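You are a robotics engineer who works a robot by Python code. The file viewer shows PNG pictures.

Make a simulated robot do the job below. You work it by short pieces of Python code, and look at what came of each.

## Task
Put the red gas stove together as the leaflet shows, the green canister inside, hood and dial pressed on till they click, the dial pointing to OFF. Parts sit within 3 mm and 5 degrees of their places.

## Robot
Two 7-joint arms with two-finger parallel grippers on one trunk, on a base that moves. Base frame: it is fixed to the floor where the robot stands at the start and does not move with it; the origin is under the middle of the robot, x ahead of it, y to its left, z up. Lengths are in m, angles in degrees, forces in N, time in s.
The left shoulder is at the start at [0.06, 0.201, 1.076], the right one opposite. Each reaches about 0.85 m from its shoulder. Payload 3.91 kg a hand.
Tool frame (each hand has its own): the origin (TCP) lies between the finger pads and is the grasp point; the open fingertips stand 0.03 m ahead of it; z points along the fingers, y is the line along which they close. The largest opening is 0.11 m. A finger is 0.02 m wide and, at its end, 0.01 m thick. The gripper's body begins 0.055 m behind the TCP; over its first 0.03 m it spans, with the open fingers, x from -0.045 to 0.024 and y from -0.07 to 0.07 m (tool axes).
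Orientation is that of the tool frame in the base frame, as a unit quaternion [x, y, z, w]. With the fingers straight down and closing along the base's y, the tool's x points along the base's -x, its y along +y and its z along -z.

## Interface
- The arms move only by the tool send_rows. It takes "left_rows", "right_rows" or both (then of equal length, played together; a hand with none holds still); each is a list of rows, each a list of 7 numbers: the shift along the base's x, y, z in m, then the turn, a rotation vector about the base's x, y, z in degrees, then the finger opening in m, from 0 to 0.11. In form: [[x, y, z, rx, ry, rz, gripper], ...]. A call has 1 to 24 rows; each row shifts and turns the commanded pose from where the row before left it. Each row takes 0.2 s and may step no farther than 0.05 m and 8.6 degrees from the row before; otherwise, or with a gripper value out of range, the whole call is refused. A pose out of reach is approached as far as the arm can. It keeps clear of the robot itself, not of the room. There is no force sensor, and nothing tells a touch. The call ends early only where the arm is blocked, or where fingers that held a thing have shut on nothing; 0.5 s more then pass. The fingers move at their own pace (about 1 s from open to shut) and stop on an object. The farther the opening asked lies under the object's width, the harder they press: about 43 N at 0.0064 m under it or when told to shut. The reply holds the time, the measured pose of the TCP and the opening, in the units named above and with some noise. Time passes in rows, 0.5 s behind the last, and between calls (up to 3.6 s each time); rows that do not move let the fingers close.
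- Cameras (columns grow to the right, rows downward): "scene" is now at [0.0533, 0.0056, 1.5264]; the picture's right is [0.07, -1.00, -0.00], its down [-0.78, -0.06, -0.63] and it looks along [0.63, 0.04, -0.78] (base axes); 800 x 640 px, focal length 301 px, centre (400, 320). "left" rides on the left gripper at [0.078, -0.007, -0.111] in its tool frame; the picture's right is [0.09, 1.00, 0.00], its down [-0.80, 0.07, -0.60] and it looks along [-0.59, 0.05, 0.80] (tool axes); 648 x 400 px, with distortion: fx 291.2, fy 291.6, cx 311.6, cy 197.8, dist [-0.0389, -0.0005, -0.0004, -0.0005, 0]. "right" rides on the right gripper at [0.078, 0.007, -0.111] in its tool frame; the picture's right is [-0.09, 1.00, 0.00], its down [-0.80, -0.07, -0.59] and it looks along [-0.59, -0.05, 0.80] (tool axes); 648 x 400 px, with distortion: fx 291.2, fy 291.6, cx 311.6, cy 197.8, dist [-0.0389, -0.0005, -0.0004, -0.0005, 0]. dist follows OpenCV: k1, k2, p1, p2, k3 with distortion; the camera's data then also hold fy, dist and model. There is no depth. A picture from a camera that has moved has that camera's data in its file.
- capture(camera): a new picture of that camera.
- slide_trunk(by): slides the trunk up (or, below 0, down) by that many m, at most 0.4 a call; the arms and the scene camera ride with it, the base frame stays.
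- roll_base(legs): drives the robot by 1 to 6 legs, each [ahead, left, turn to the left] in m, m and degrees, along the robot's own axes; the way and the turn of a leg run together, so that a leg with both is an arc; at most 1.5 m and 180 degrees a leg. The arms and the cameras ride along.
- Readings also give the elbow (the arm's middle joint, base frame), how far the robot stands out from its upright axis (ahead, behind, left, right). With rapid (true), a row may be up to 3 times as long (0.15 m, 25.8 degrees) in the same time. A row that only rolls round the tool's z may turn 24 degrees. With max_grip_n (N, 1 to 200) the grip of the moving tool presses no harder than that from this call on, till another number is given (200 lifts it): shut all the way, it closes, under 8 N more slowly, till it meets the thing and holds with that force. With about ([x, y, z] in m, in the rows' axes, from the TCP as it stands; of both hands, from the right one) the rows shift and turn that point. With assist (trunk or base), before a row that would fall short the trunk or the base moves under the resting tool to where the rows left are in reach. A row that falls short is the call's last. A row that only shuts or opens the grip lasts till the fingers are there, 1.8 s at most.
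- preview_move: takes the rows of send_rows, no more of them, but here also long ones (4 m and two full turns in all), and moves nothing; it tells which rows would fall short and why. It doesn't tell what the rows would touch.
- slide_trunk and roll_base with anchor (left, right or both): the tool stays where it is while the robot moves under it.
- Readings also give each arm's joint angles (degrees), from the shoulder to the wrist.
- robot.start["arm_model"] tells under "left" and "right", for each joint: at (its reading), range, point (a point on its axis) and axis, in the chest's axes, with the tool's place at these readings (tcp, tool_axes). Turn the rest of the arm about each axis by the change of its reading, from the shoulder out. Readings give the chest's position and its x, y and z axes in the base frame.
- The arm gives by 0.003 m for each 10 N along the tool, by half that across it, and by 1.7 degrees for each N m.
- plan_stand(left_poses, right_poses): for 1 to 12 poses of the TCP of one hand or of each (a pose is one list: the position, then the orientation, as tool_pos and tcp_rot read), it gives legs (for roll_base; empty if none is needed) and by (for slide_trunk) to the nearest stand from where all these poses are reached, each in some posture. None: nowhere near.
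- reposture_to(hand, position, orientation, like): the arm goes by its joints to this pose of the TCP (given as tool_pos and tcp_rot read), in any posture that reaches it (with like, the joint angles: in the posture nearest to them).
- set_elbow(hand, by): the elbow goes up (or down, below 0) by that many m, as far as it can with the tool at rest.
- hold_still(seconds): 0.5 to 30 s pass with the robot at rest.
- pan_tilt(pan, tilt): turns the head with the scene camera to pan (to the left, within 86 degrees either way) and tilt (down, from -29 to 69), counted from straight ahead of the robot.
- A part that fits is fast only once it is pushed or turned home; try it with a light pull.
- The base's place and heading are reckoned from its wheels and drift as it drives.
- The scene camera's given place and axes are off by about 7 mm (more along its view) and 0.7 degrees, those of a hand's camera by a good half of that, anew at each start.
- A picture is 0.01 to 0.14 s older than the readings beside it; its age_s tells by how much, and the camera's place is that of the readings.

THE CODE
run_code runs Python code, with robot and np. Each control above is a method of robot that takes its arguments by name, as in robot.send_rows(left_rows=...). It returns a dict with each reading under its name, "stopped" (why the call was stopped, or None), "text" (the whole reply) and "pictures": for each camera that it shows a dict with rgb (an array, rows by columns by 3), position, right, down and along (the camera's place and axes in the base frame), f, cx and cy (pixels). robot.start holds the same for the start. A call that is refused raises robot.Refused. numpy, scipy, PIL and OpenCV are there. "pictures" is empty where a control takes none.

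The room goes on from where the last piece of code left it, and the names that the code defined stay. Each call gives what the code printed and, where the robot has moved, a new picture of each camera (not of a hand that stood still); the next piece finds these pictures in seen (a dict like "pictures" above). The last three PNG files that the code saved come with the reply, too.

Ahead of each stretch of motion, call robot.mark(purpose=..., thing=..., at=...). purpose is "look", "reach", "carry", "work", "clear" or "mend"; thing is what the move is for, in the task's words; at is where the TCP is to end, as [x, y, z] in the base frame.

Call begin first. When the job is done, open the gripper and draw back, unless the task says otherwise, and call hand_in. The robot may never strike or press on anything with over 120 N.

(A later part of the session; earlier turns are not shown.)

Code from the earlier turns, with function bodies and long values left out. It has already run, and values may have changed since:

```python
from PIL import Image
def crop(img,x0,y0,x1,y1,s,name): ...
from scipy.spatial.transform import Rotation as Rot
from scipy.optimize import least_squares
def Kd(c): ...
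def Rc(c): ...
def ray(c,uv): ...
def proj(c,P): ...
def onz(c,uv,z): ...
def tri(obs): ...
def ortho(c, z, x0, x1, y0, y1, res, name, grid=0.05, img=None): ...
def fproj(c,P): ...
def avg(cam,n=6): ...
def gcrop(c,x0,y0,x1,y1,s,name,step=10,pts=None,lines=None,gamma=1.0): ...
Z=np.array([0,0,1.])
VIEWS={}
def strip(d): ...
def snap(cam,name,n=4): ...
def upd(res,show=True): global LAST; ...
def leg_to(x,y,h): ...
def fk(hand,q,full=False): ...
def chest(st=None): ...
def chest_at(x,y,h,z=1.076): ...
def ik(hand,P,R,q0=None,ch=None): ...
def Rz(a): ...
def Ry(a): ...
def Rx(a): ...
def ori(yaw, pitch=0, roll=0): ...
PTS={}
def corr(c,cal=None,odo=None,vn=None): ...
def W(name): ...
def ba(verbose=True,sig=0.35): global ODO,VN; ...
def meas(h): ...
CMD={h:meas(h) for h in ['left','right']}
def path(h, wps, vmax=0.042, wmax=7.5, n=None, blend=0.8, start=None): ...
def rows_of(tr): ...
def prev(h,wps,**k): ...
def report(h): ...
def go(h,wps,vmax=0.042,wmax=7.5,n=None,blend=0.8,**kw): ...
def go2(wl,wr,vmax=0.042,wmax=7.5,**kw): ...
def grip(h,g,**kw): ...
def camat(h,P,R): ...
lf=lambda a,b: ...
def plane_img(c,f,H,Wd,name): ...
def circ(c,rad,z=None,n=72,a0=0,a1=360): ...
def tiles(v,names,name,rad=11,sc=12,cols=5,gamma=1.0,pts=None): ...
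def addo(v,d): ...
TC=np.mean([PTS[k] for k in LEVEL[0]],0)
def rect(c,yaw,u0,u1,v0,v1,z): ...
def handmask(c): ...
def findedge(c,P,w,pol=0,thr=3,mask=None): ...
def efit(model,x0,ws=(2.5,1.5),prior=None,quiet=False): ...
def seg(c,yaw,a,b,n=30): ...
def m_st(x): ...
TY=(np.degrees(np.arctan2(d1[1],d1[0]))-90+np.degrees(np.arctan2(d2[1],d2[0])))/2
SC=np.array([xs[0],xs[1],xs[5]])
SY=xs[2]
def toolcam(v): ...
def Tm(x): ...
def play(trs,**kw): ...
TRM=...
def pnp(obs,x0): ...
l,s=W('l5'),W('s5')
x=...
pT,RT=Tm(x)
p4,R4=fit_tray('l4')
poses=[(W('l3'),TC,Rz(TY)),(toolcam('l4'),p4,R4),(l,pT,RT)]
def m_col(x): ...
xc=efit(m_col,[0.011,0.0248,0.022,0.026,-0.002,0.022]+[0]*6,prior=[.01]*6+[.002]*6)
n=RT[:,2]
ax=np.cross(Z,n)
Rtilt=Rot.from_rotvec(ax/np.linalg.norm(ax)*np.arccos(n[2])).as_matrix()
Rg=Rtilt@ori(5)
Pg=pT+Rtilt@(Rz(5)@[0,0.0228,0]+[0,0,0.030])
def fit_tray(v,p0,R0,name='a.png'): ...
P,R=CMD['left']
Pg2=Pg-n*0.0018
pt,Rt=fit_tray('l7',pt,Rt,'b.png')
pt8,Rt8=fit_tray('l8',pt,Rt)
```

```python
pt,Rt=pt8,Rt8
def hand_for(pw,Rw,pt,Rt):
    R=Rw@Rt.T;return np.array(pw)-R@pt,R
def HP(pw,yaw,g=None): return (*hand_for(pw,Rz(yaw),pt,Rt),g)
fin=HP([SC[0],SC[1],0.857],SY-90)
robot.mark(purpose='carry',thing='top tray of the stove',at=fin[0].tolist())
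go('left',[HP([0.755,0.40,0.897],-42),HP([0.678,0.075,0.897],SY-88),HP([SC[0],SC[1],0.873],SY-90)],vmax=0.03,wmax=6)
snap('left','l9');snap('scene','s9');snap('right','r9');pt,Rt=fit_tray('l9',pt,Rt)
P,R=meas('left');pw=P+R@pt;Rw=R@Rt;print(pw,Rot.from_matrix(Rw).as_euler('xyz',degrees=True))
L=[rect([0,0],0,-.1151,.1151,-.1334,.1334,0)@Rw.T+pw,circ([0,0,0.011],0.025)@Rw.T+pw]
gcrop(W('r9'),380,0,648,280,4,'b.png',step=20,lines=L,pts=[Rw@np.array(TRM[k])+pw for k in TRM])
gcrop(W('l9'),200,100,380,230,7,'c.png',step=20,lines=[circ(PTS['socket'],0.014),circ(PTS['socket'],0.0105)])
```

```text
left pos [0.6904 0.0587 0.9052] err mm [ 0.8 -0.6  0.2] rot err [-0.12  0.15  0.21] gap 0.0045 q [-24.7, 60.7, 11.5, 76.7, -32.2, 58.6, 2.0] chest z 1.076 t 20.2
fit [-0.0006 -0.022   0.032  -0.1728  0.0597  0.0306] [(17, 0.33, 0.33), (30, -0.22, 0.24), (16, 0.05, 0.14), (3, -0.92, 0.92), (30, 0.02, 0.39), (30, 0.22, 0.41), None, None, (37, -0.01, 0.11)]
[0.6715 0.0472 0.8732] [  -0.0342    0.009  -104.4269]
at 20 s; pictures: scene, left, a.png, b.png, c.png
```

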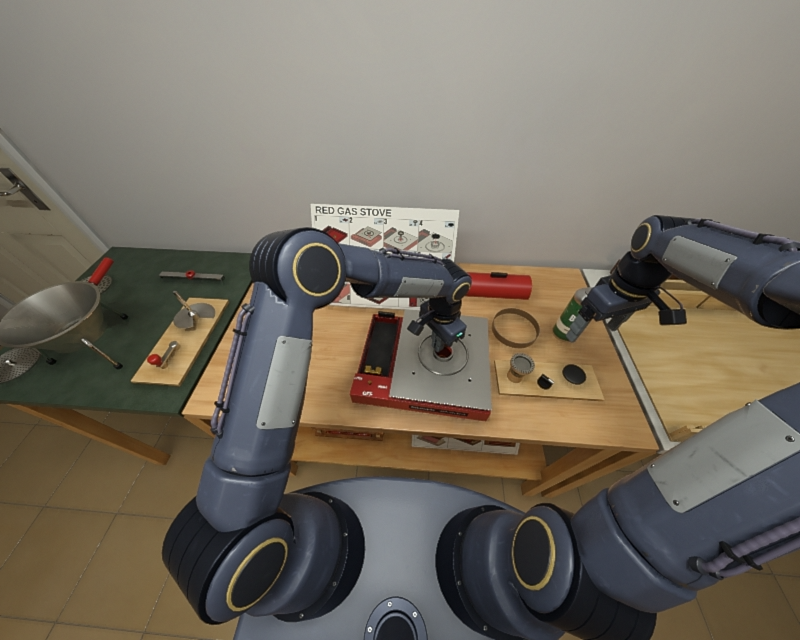

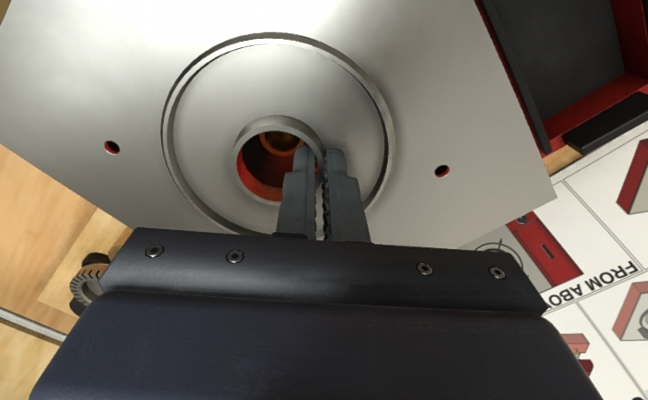

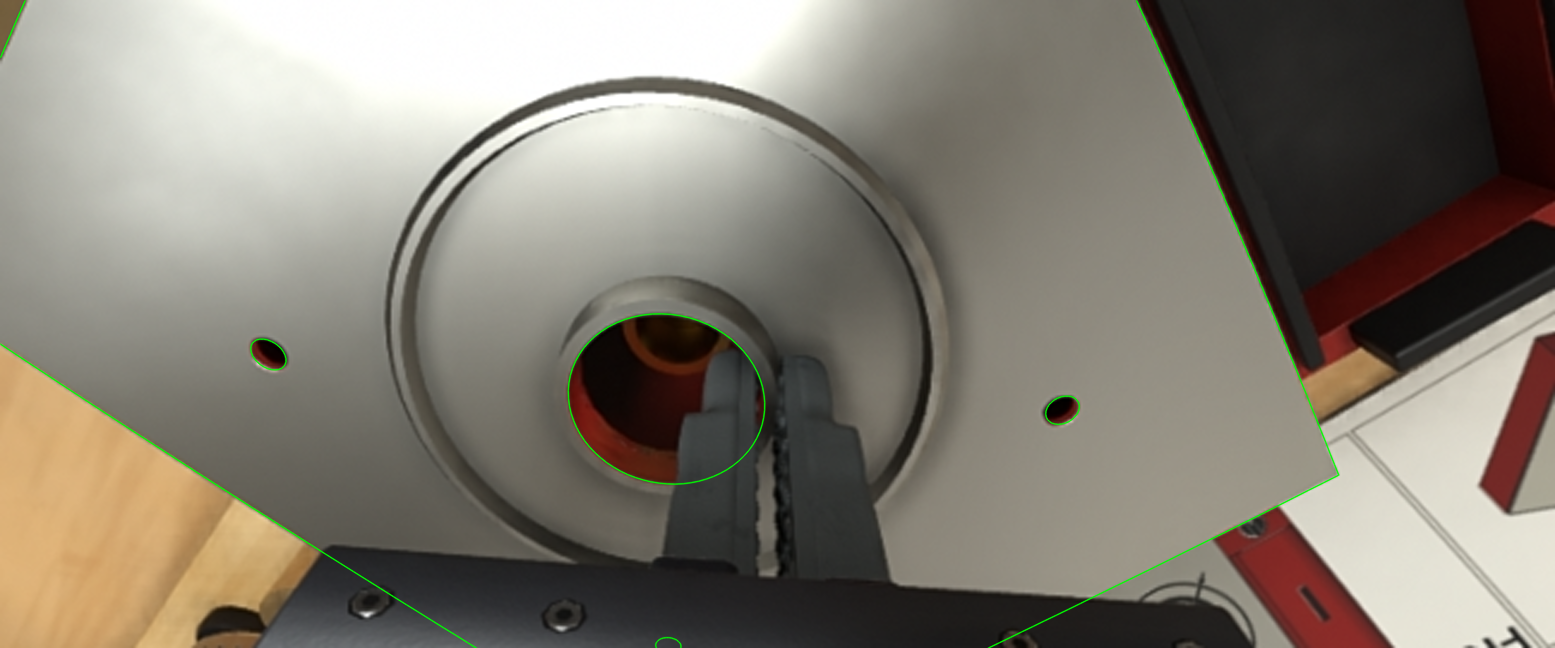

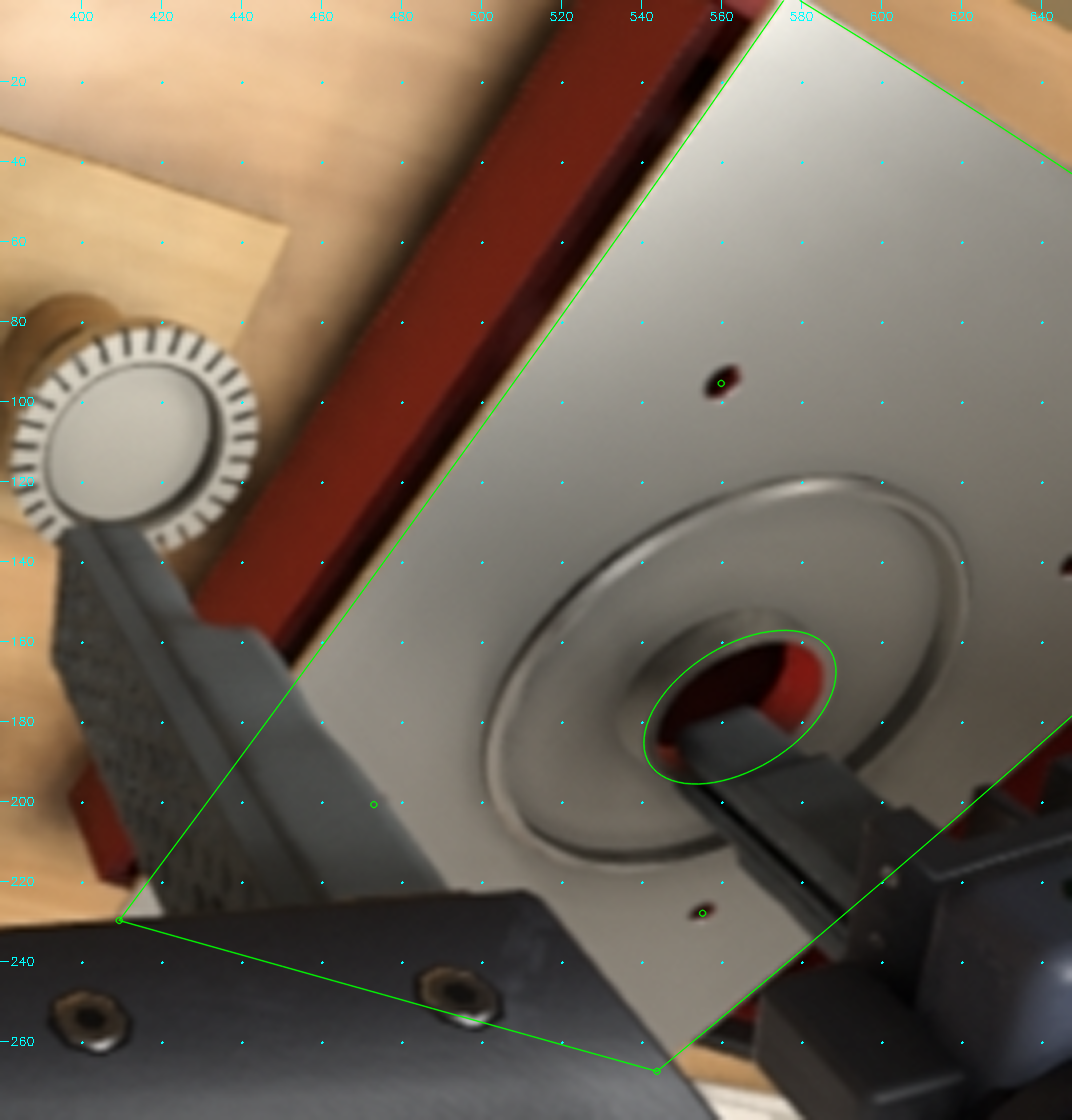

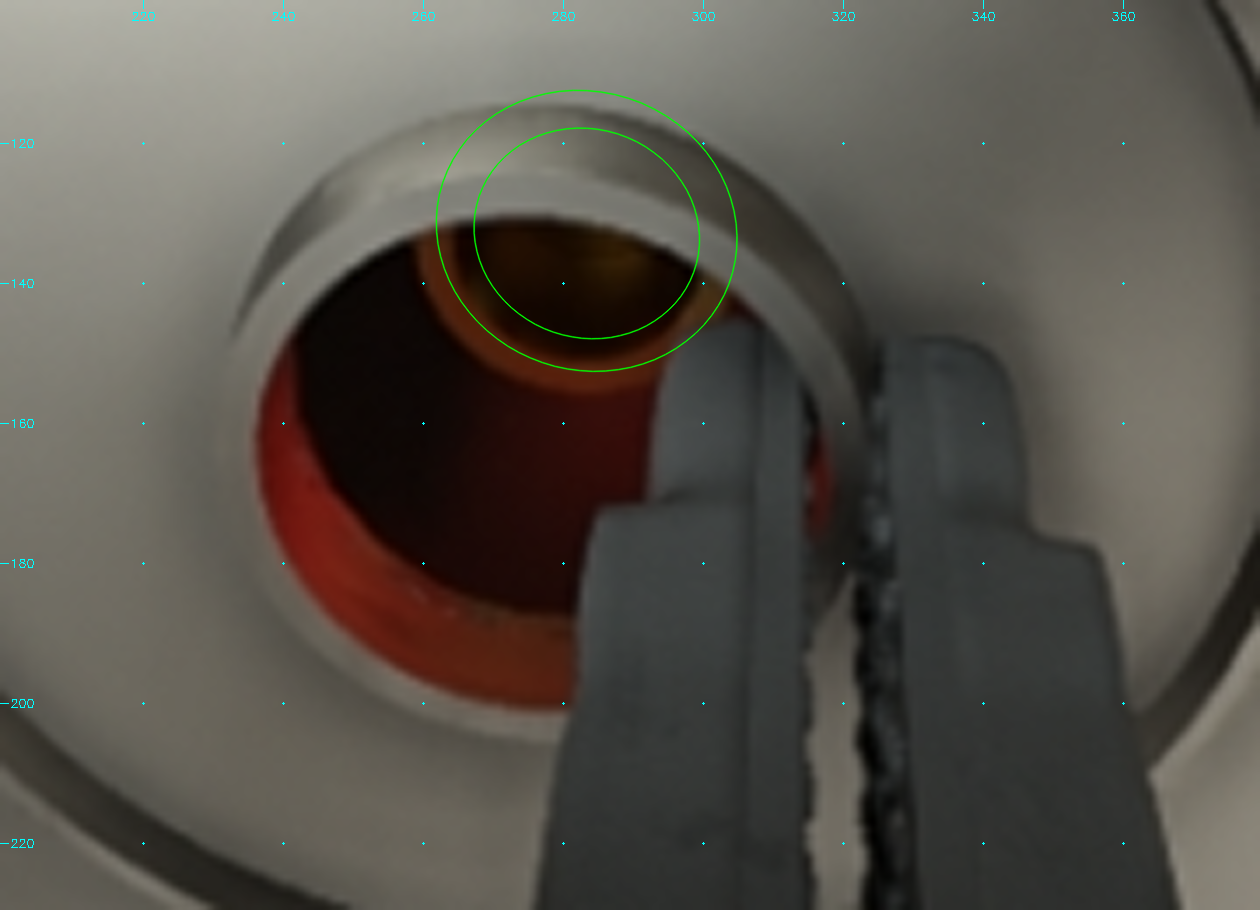

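```python
cs={v:W(v) for v in['r1','r3','l1']}
def m_so(x): return [(c,circ(x[:3],r_)) for c in cs.values() for r_ in x[3:5]]
xso=efit(m_so,[*PTS['socket'],0.0145,0.011])
P,R=CMD['left'];c=camat('left',P,R);c.update(rgb=VIEWS['l9']['rgb'],state=VIEWS['l9']['state'])
x=efit(lambda x:[(c,circ([x[0],x[1],xso[2]],r_,a0=-140,a1=-30)) for r_ in xso[3:5]],xso[:2],ws=(4,2))
x=efit(lambda x:[(c,circ([x[0],x[1],xso[2]],xso[3],a0=-140,a1=-30))],x[:2],ws=(2,2))
gcrop(c,200,100,380,230,7,'c.png',step=20,lines=[circ([x[0],x[1],xso[2]],r_) for r_ in xso[3:5]])
```

```text
fit [0.6711 0.0478 0.8413 0.0114 0.0114] [(49, 0.01, 0.17), (49, 0.01, 0.17), (72, -0.02, 0.08), (72, -0.02, 0.08), (72, 0.02, 0.14), (72, 0.02, 0.14)]
fit [0.6698 0.047 ] [(72, 0.02, 0.09), (72, 0.02, 0.09)]
fit [0.6698 0.047 ] [(72, 0.02, 0.08)]
at 20 s; pictures: c.png
```

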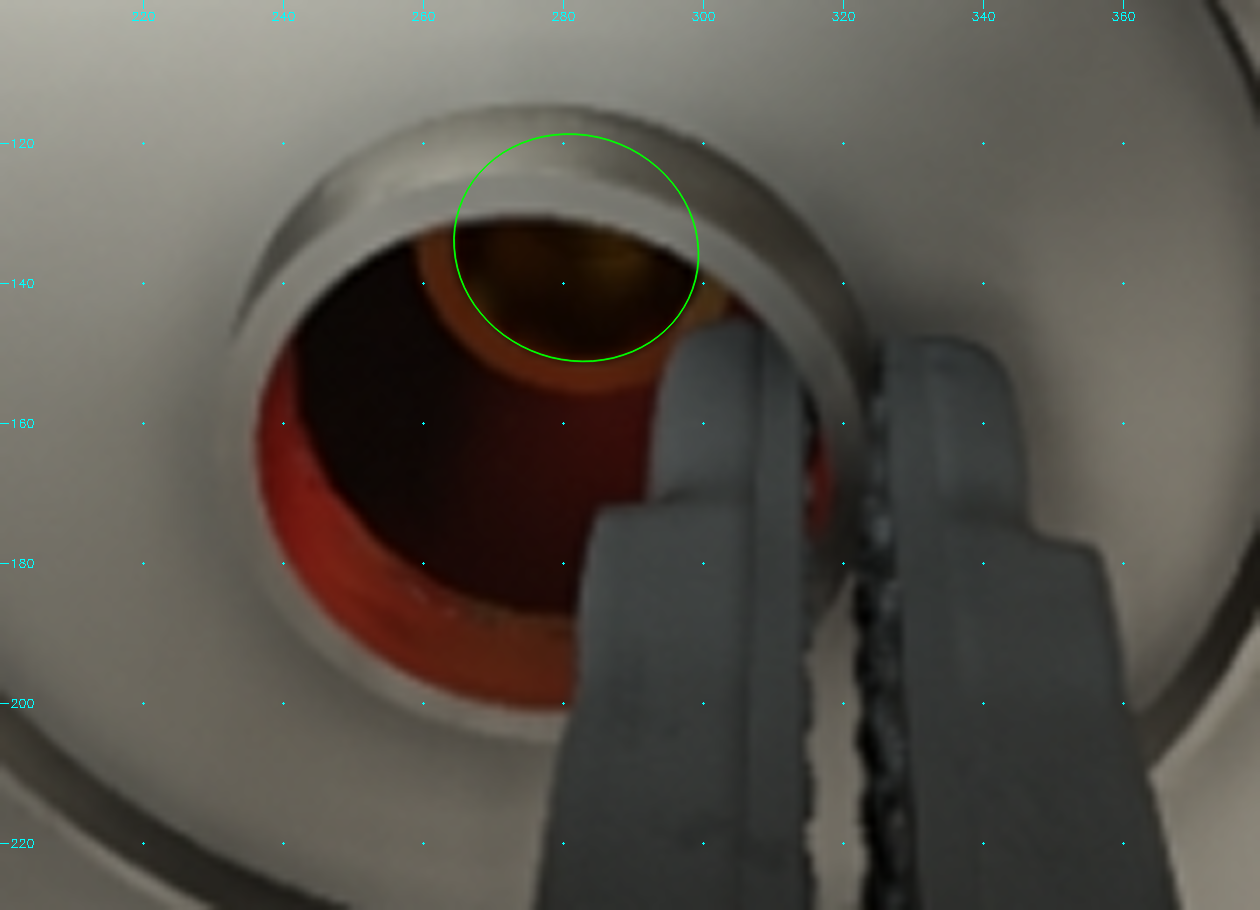

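```python
go('left',[HP([0.6700,0.0473,0.866],SY-90-0.1),HP([0.6700,0.0473,0.8552],SY-90-0.1)],vmax=0.005)
snap('left','l10');snap('scene','s10');snap('right','r10');pt,Rt=fit_tray('l10',pt,Rt,'c.png')
P,R=meas('left');pw=P+R@pt;Rw=R@Rt;print(pw,Rot.from_matrix(Rw).as_euler('xyz',degrees=True))
pw=np.array([SC[0],SC[1],0.857]);Rw=Rz(SY-90)
gcrop(W('r10'),380,0,648,280,4,'b.png',step=20,pts=[Rw@np.array(TRM[k])+pw for k in TRM])
gcrop(W('s10'),340,300,505,430,8,'a.png',step=10,pts=[Rw@np.array(TRM[k])+pw for k in TRM])
```

```text
left pos [0.689  0.0579 0.8948] err mm [ 0.1 -0.8  7.6] rot err [-0.96 -0.06  0.28] gap 0.0046 q [-24.2, 61.7, 11.4, 77.3, -32.3, 56.3, 2.1] chest z 1.0751 t 21.6
fit [-0.0006 -0.0221  0.0317  0.7352 -0.5429  0.0559] [(15, 0.47, 0.47), (29, -0.12, 0.12), (14, -0.64, 1.08), (2, -0.93, 0.93), (30, 0.17, 0.46), (30, 0.29, 0.4), None, None, (37, -0.05, 0.1)]
[0.6702 0.0458 0.8632] [   0.1587   -1.8197 -104.4871]
at 22 s; pictures: scene, left, c.png, b.png, a.png
```

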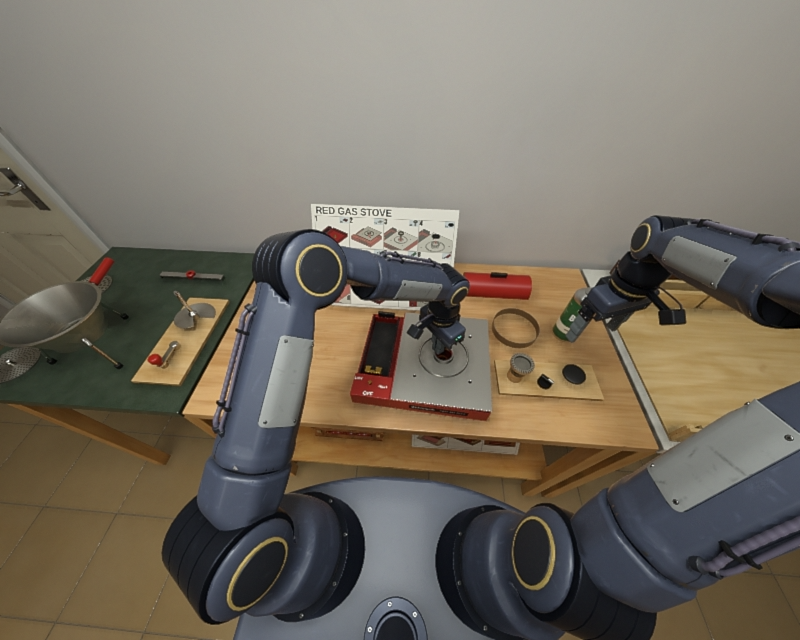

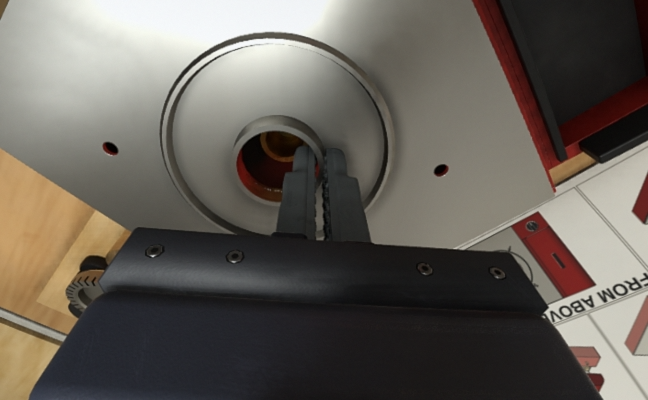

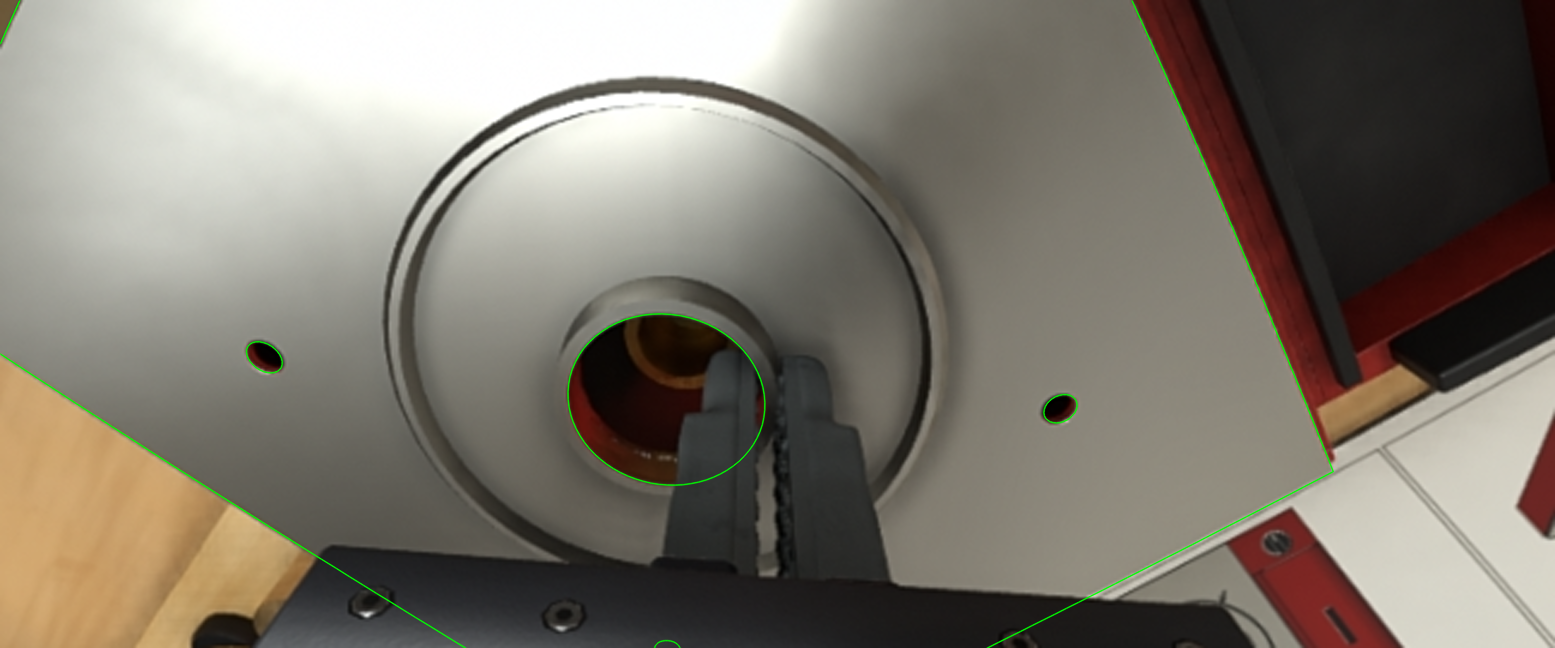

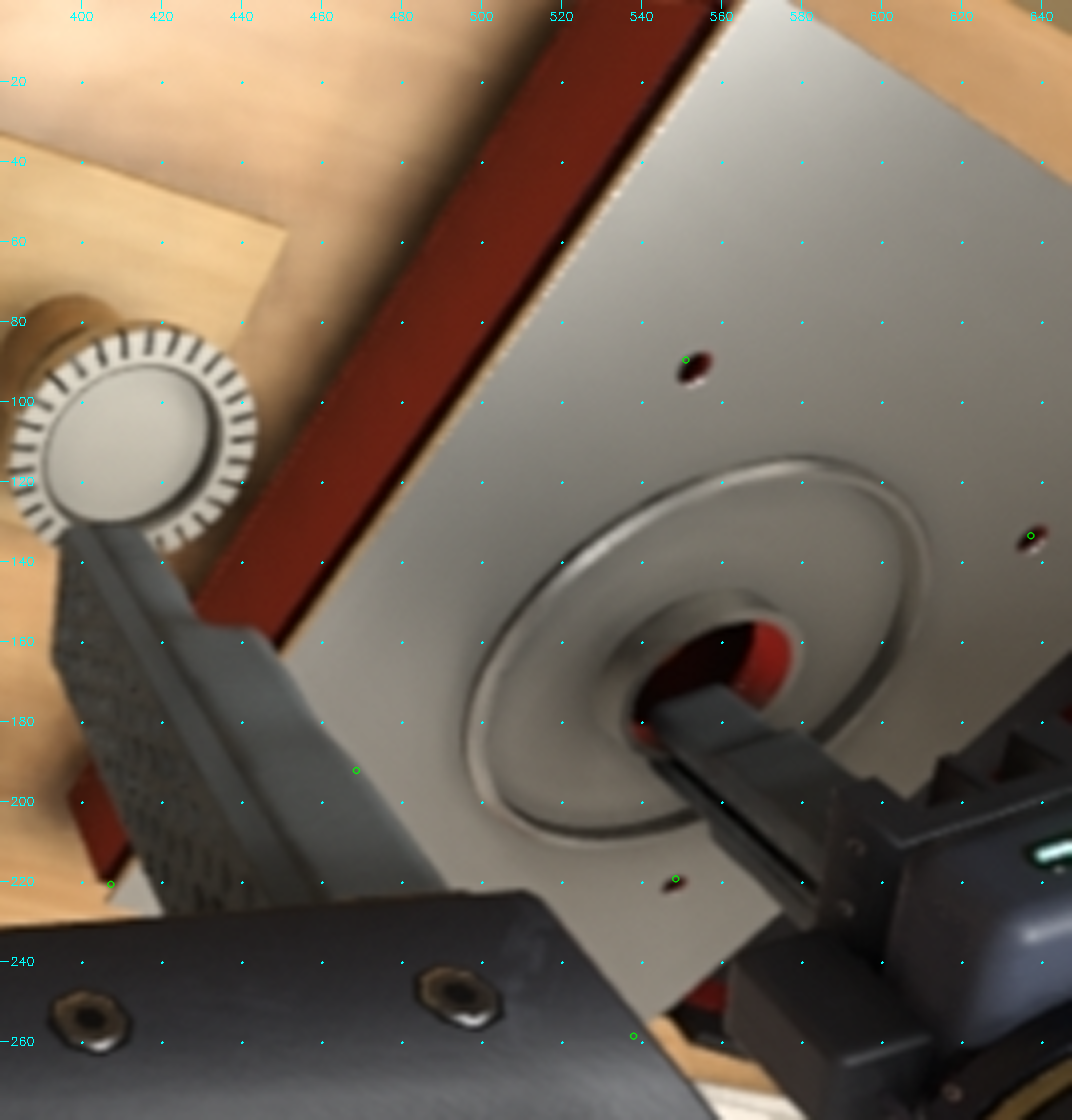

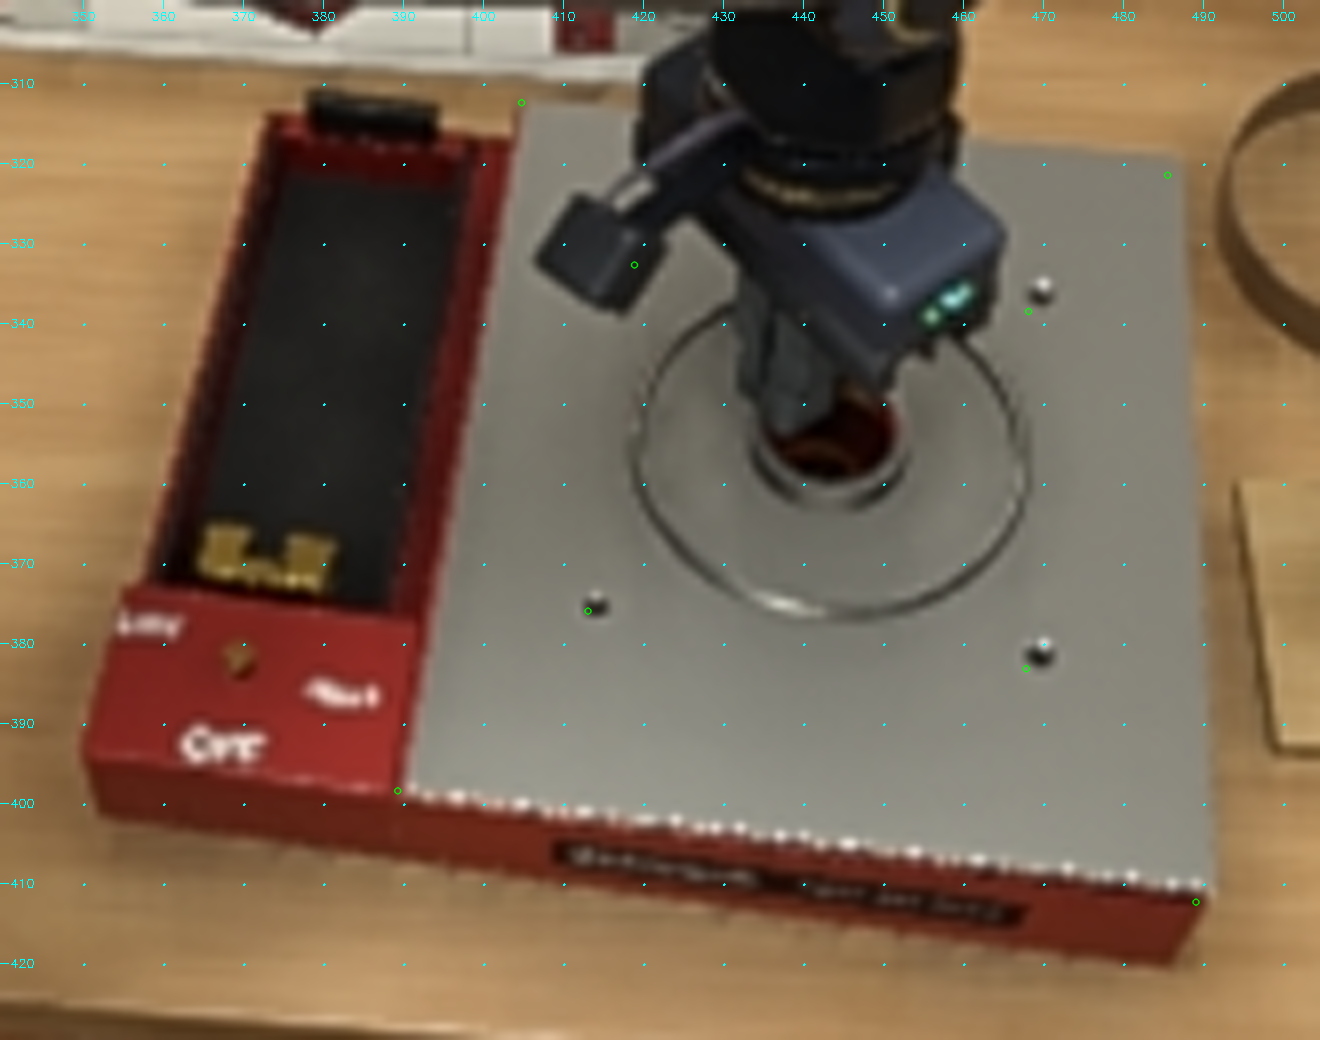

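```python
pt,Rt=fit_tray('l9',pt8,Rt8,None)
SU=Rz(SY)[:,0];SV=Rz(SY)[:,1]
b=np.array([0.6700,0.0473,0])
go('left',[HP(b+SV*0.0005+Z*0.8635,SY-90-0.1),HP(b+SV*0.002+Z*0.863,SY-90-0.1),HP(b+SV*0.0018+Z*0.857,SY-90-0.1)],vmax=0.003,blend=0.3)
snap('left','l11');snap('scene','s11');snap('right','r11');pt1,Rt1=fit_tray('l11',pt,Rt,'c.png')
P,R=meas('left');pw=P+R@pt1;Rw=R@Rt1;print(pw,Rot.from_matrix(Rw).as_euler('xyz',degrees=True))
pw=np.array([SC[0],SC[1],0.858]);Rw=Rz(SY-90)
gcrop(W('r11'),380,0,648,280,4,'b.png',step=20,pts=[Rw@np.array(TRM[k])+pw for k in TRM])
gcrop(W('s11'),340,300,505,430,8,'a.png',step=10,pts=[Rw@np.array(TRM[k])+pw for k in TRM])
```

```text
fit [-0.0006 -0.022   0.032  -0.1728  0.0597  0.0306] [(17, 0.33, 0.33), (30, -0.22, 0.24), (16, 0.05, 0.14), (3, -0.92, 0.92), (30, 0.02, 0.39), (30, 0.22, 0.41), None, None, (37, -0.01, 0.11)]
left pos [0.6889 0.0593 0.8917] err mm [-0.4 -1.1  2.7] rot err [0.33 0.11 0.28] gap 0.0046 q [-24.7, 62.1, 10.8, 77.0, -32.5, 57.3, 2.3] chest z 1.0757 t 23.1
fit [-0.0006 -0.022   0.0321 -0.0857 -0.4909  0.0992] [(17, 0.32, 0.32), (30, -0.24, 0.27), (15, 0.06, 0.19), (4, -0.83, 0.83), (30, 0.08, 0.46), (30, 0.32, 0.42), None, None, (37, 0.01, 0.1)]
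[0.67   0.048  0.8596] [   0.2111    0.0006 -104.5265]
at 23 s; pictures: scene, left, c.png, b.png, a.png
```

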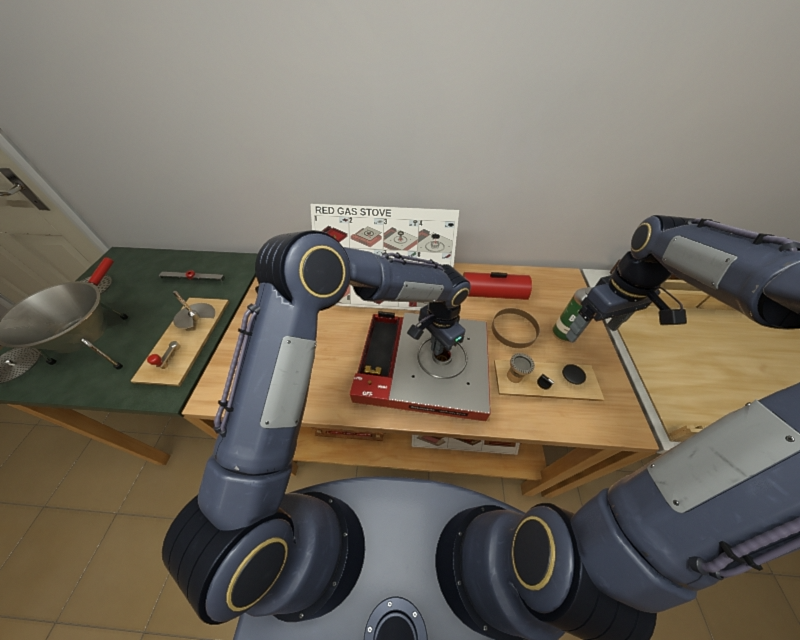

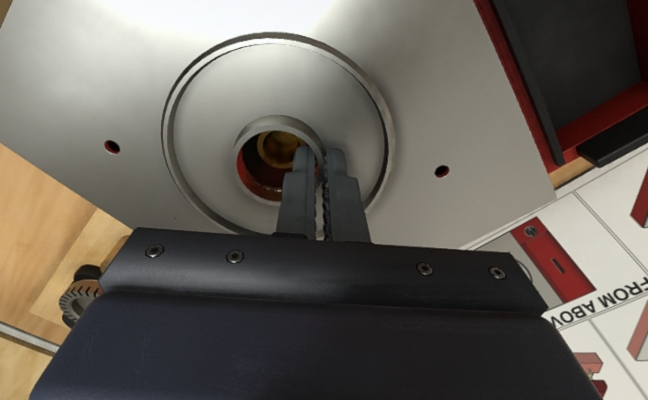

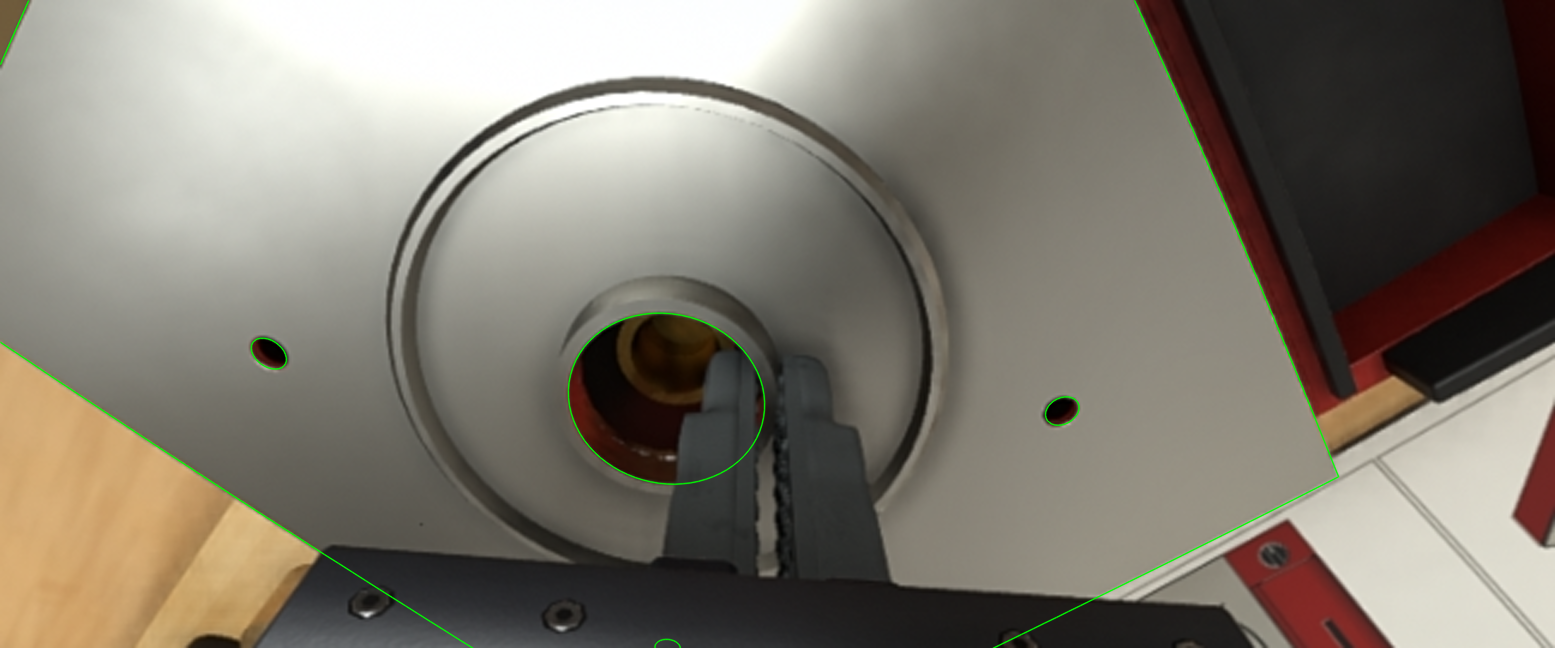

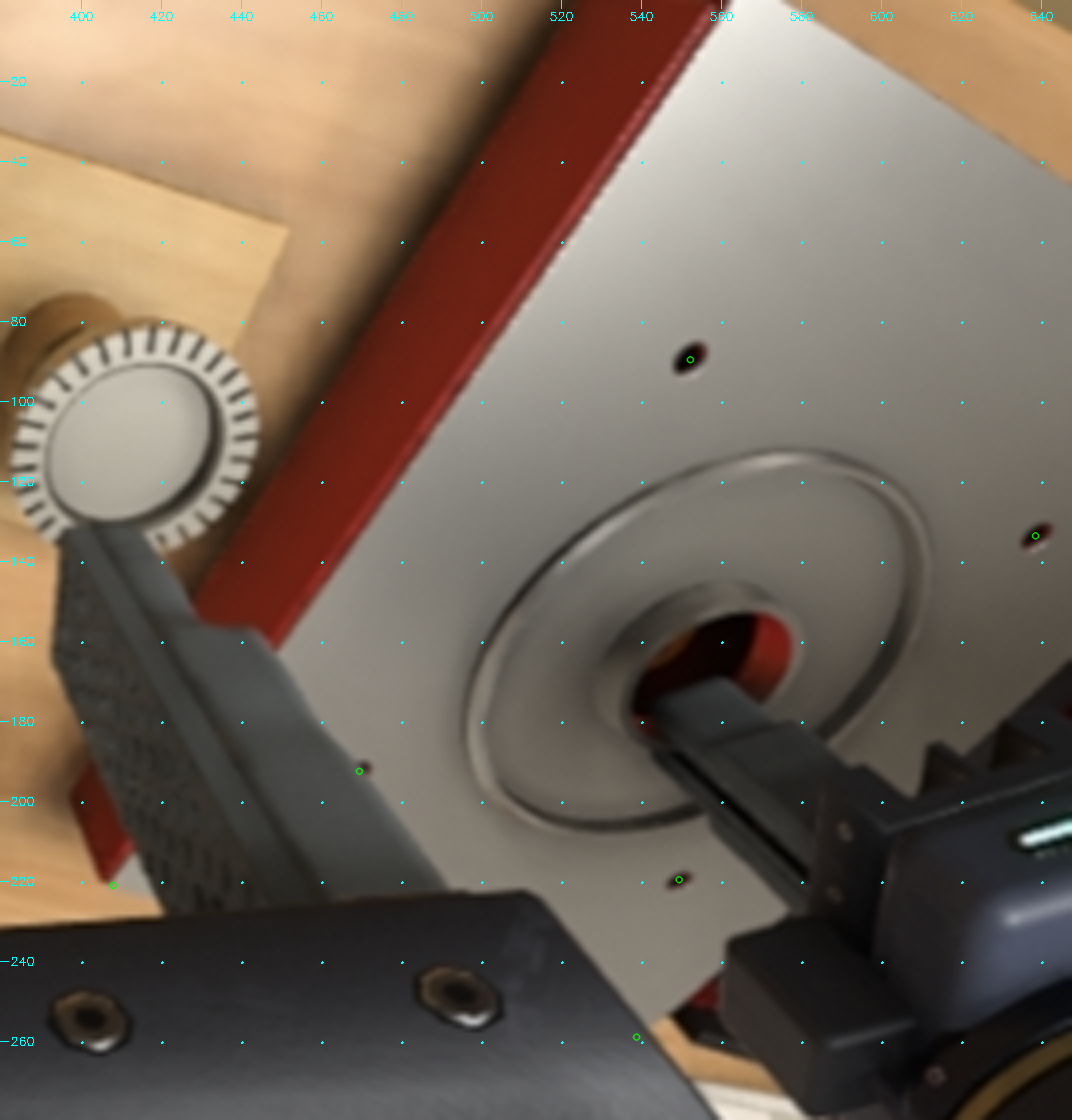

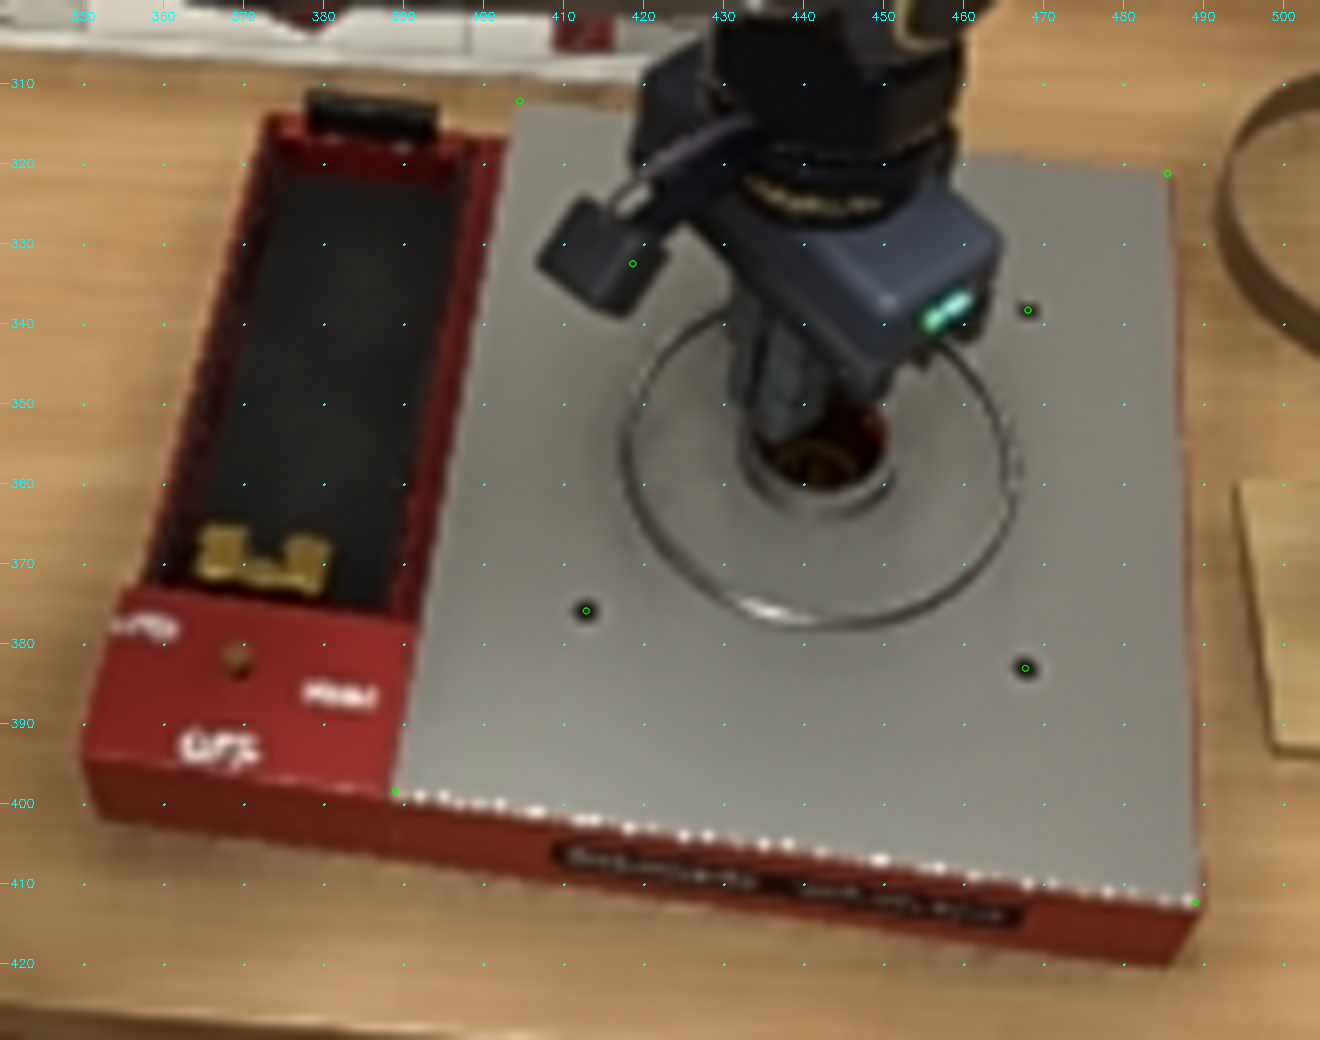

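```python
cs={v:W(v) for v in['r0','r1','r3','l0','l1','s3']}
b0,_=tri([(cs['r1'],np.array([250.3,136.3])),(cs['r3'],np.array([412.3,110.3]))]);print(b0,_)
def m_b(x): return [(cs[v],circ(x[:3],r_)) for v in['r1','r3','l0'] for r_ in x[3:5]]
xb=efit(m_b,[*b0,0.0255,0.0187],ws=(2,1.2))
def multi(views,P,rad,sc,name,lines=None,pts=None,cols=3,gamma=0.8,step=10):
    out=[]
    for c in views:
        c=W(c) if isinstance(c,str) else c
        u,v=fproj(c,P)[0].round().astype(int);H,Wd=c['rgb'].shape[:2]
        x0=int(np.clip(u-rad,0,Wd-2*rad));y0=int(np.clip(v-rad,0,H-2*rad))
        out.append(gcrop(c,x0,y0,x0+2*rad,y0+2*rad,sc,None,step=step,lines=lines,pts=pts,gamma=gamma))
    while len(out)%cols:out.append(np.zeros_like(out[0]))
    Image.fromarray(np.vstack([np.hstack(out[i:i+cols]) for i in range(0,len(out),cols)])).save(name)
multi(['r0','r1','r3','l0','s0','s3'],xb[:3]-Z*0.02,40,7,'a.png',lines=[circ(xb,xb[3]),circ(xb,0.018,0.808)])
c0,_=tri([(cs['r1'],np.array([148.8,135.8])),(cs['r3'],np.array([259.5,64])),(cs['l0'],np.array([34.8,127.6])),(cs['r0'],np.array([267.7,208]))]);print(c0,_)
xcap=efit(lambda x:[(cs[v],circ(x[:3],x[3])) for v in['r1','r3','l0','r0']],[*c0,0.026])
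multi(['r0','r1','r3','l0','s0','s3'],c0,35,8,'b.png',lines=[circ(xcap,xcap[3])],gamma=0.5)
multi(['r0','r1','r3','l0','s0','s3'],[0.59,-0.215,0.82],28,10,'c.png',gamma=0.5)
```

```text
[ 0.6184 -0.1397  0.8764] [array([0. , 0.1]), array([ 0. , -0.1])]
fit [ 0.6175 -0.1401  0.8752  0.0254  0.0195] [(64, -0.19, 0.67), (68, 0.19, 0.65), (44, 0.21, 0.6), (50, -0.33, 0.69), (60, -0.37, 0.71), (52, 0.01, 0.61)]
[ 0.6035 -0.2924  0.8196] [array([0.5, 0.4]), array([0.7, 1. ]), array([-1.1, -0.2]), array([-0. , -0.9])]
fit [ 0.6041 -0.2929  0.8205  0.029 ] [(72, 0.3, 0.37), (72, -0.16, 0.27), (69, 0.03, 0.43), (72, 0.31, 0.48)]
at 23 s; pictures: a.png, b.png, c.png
```

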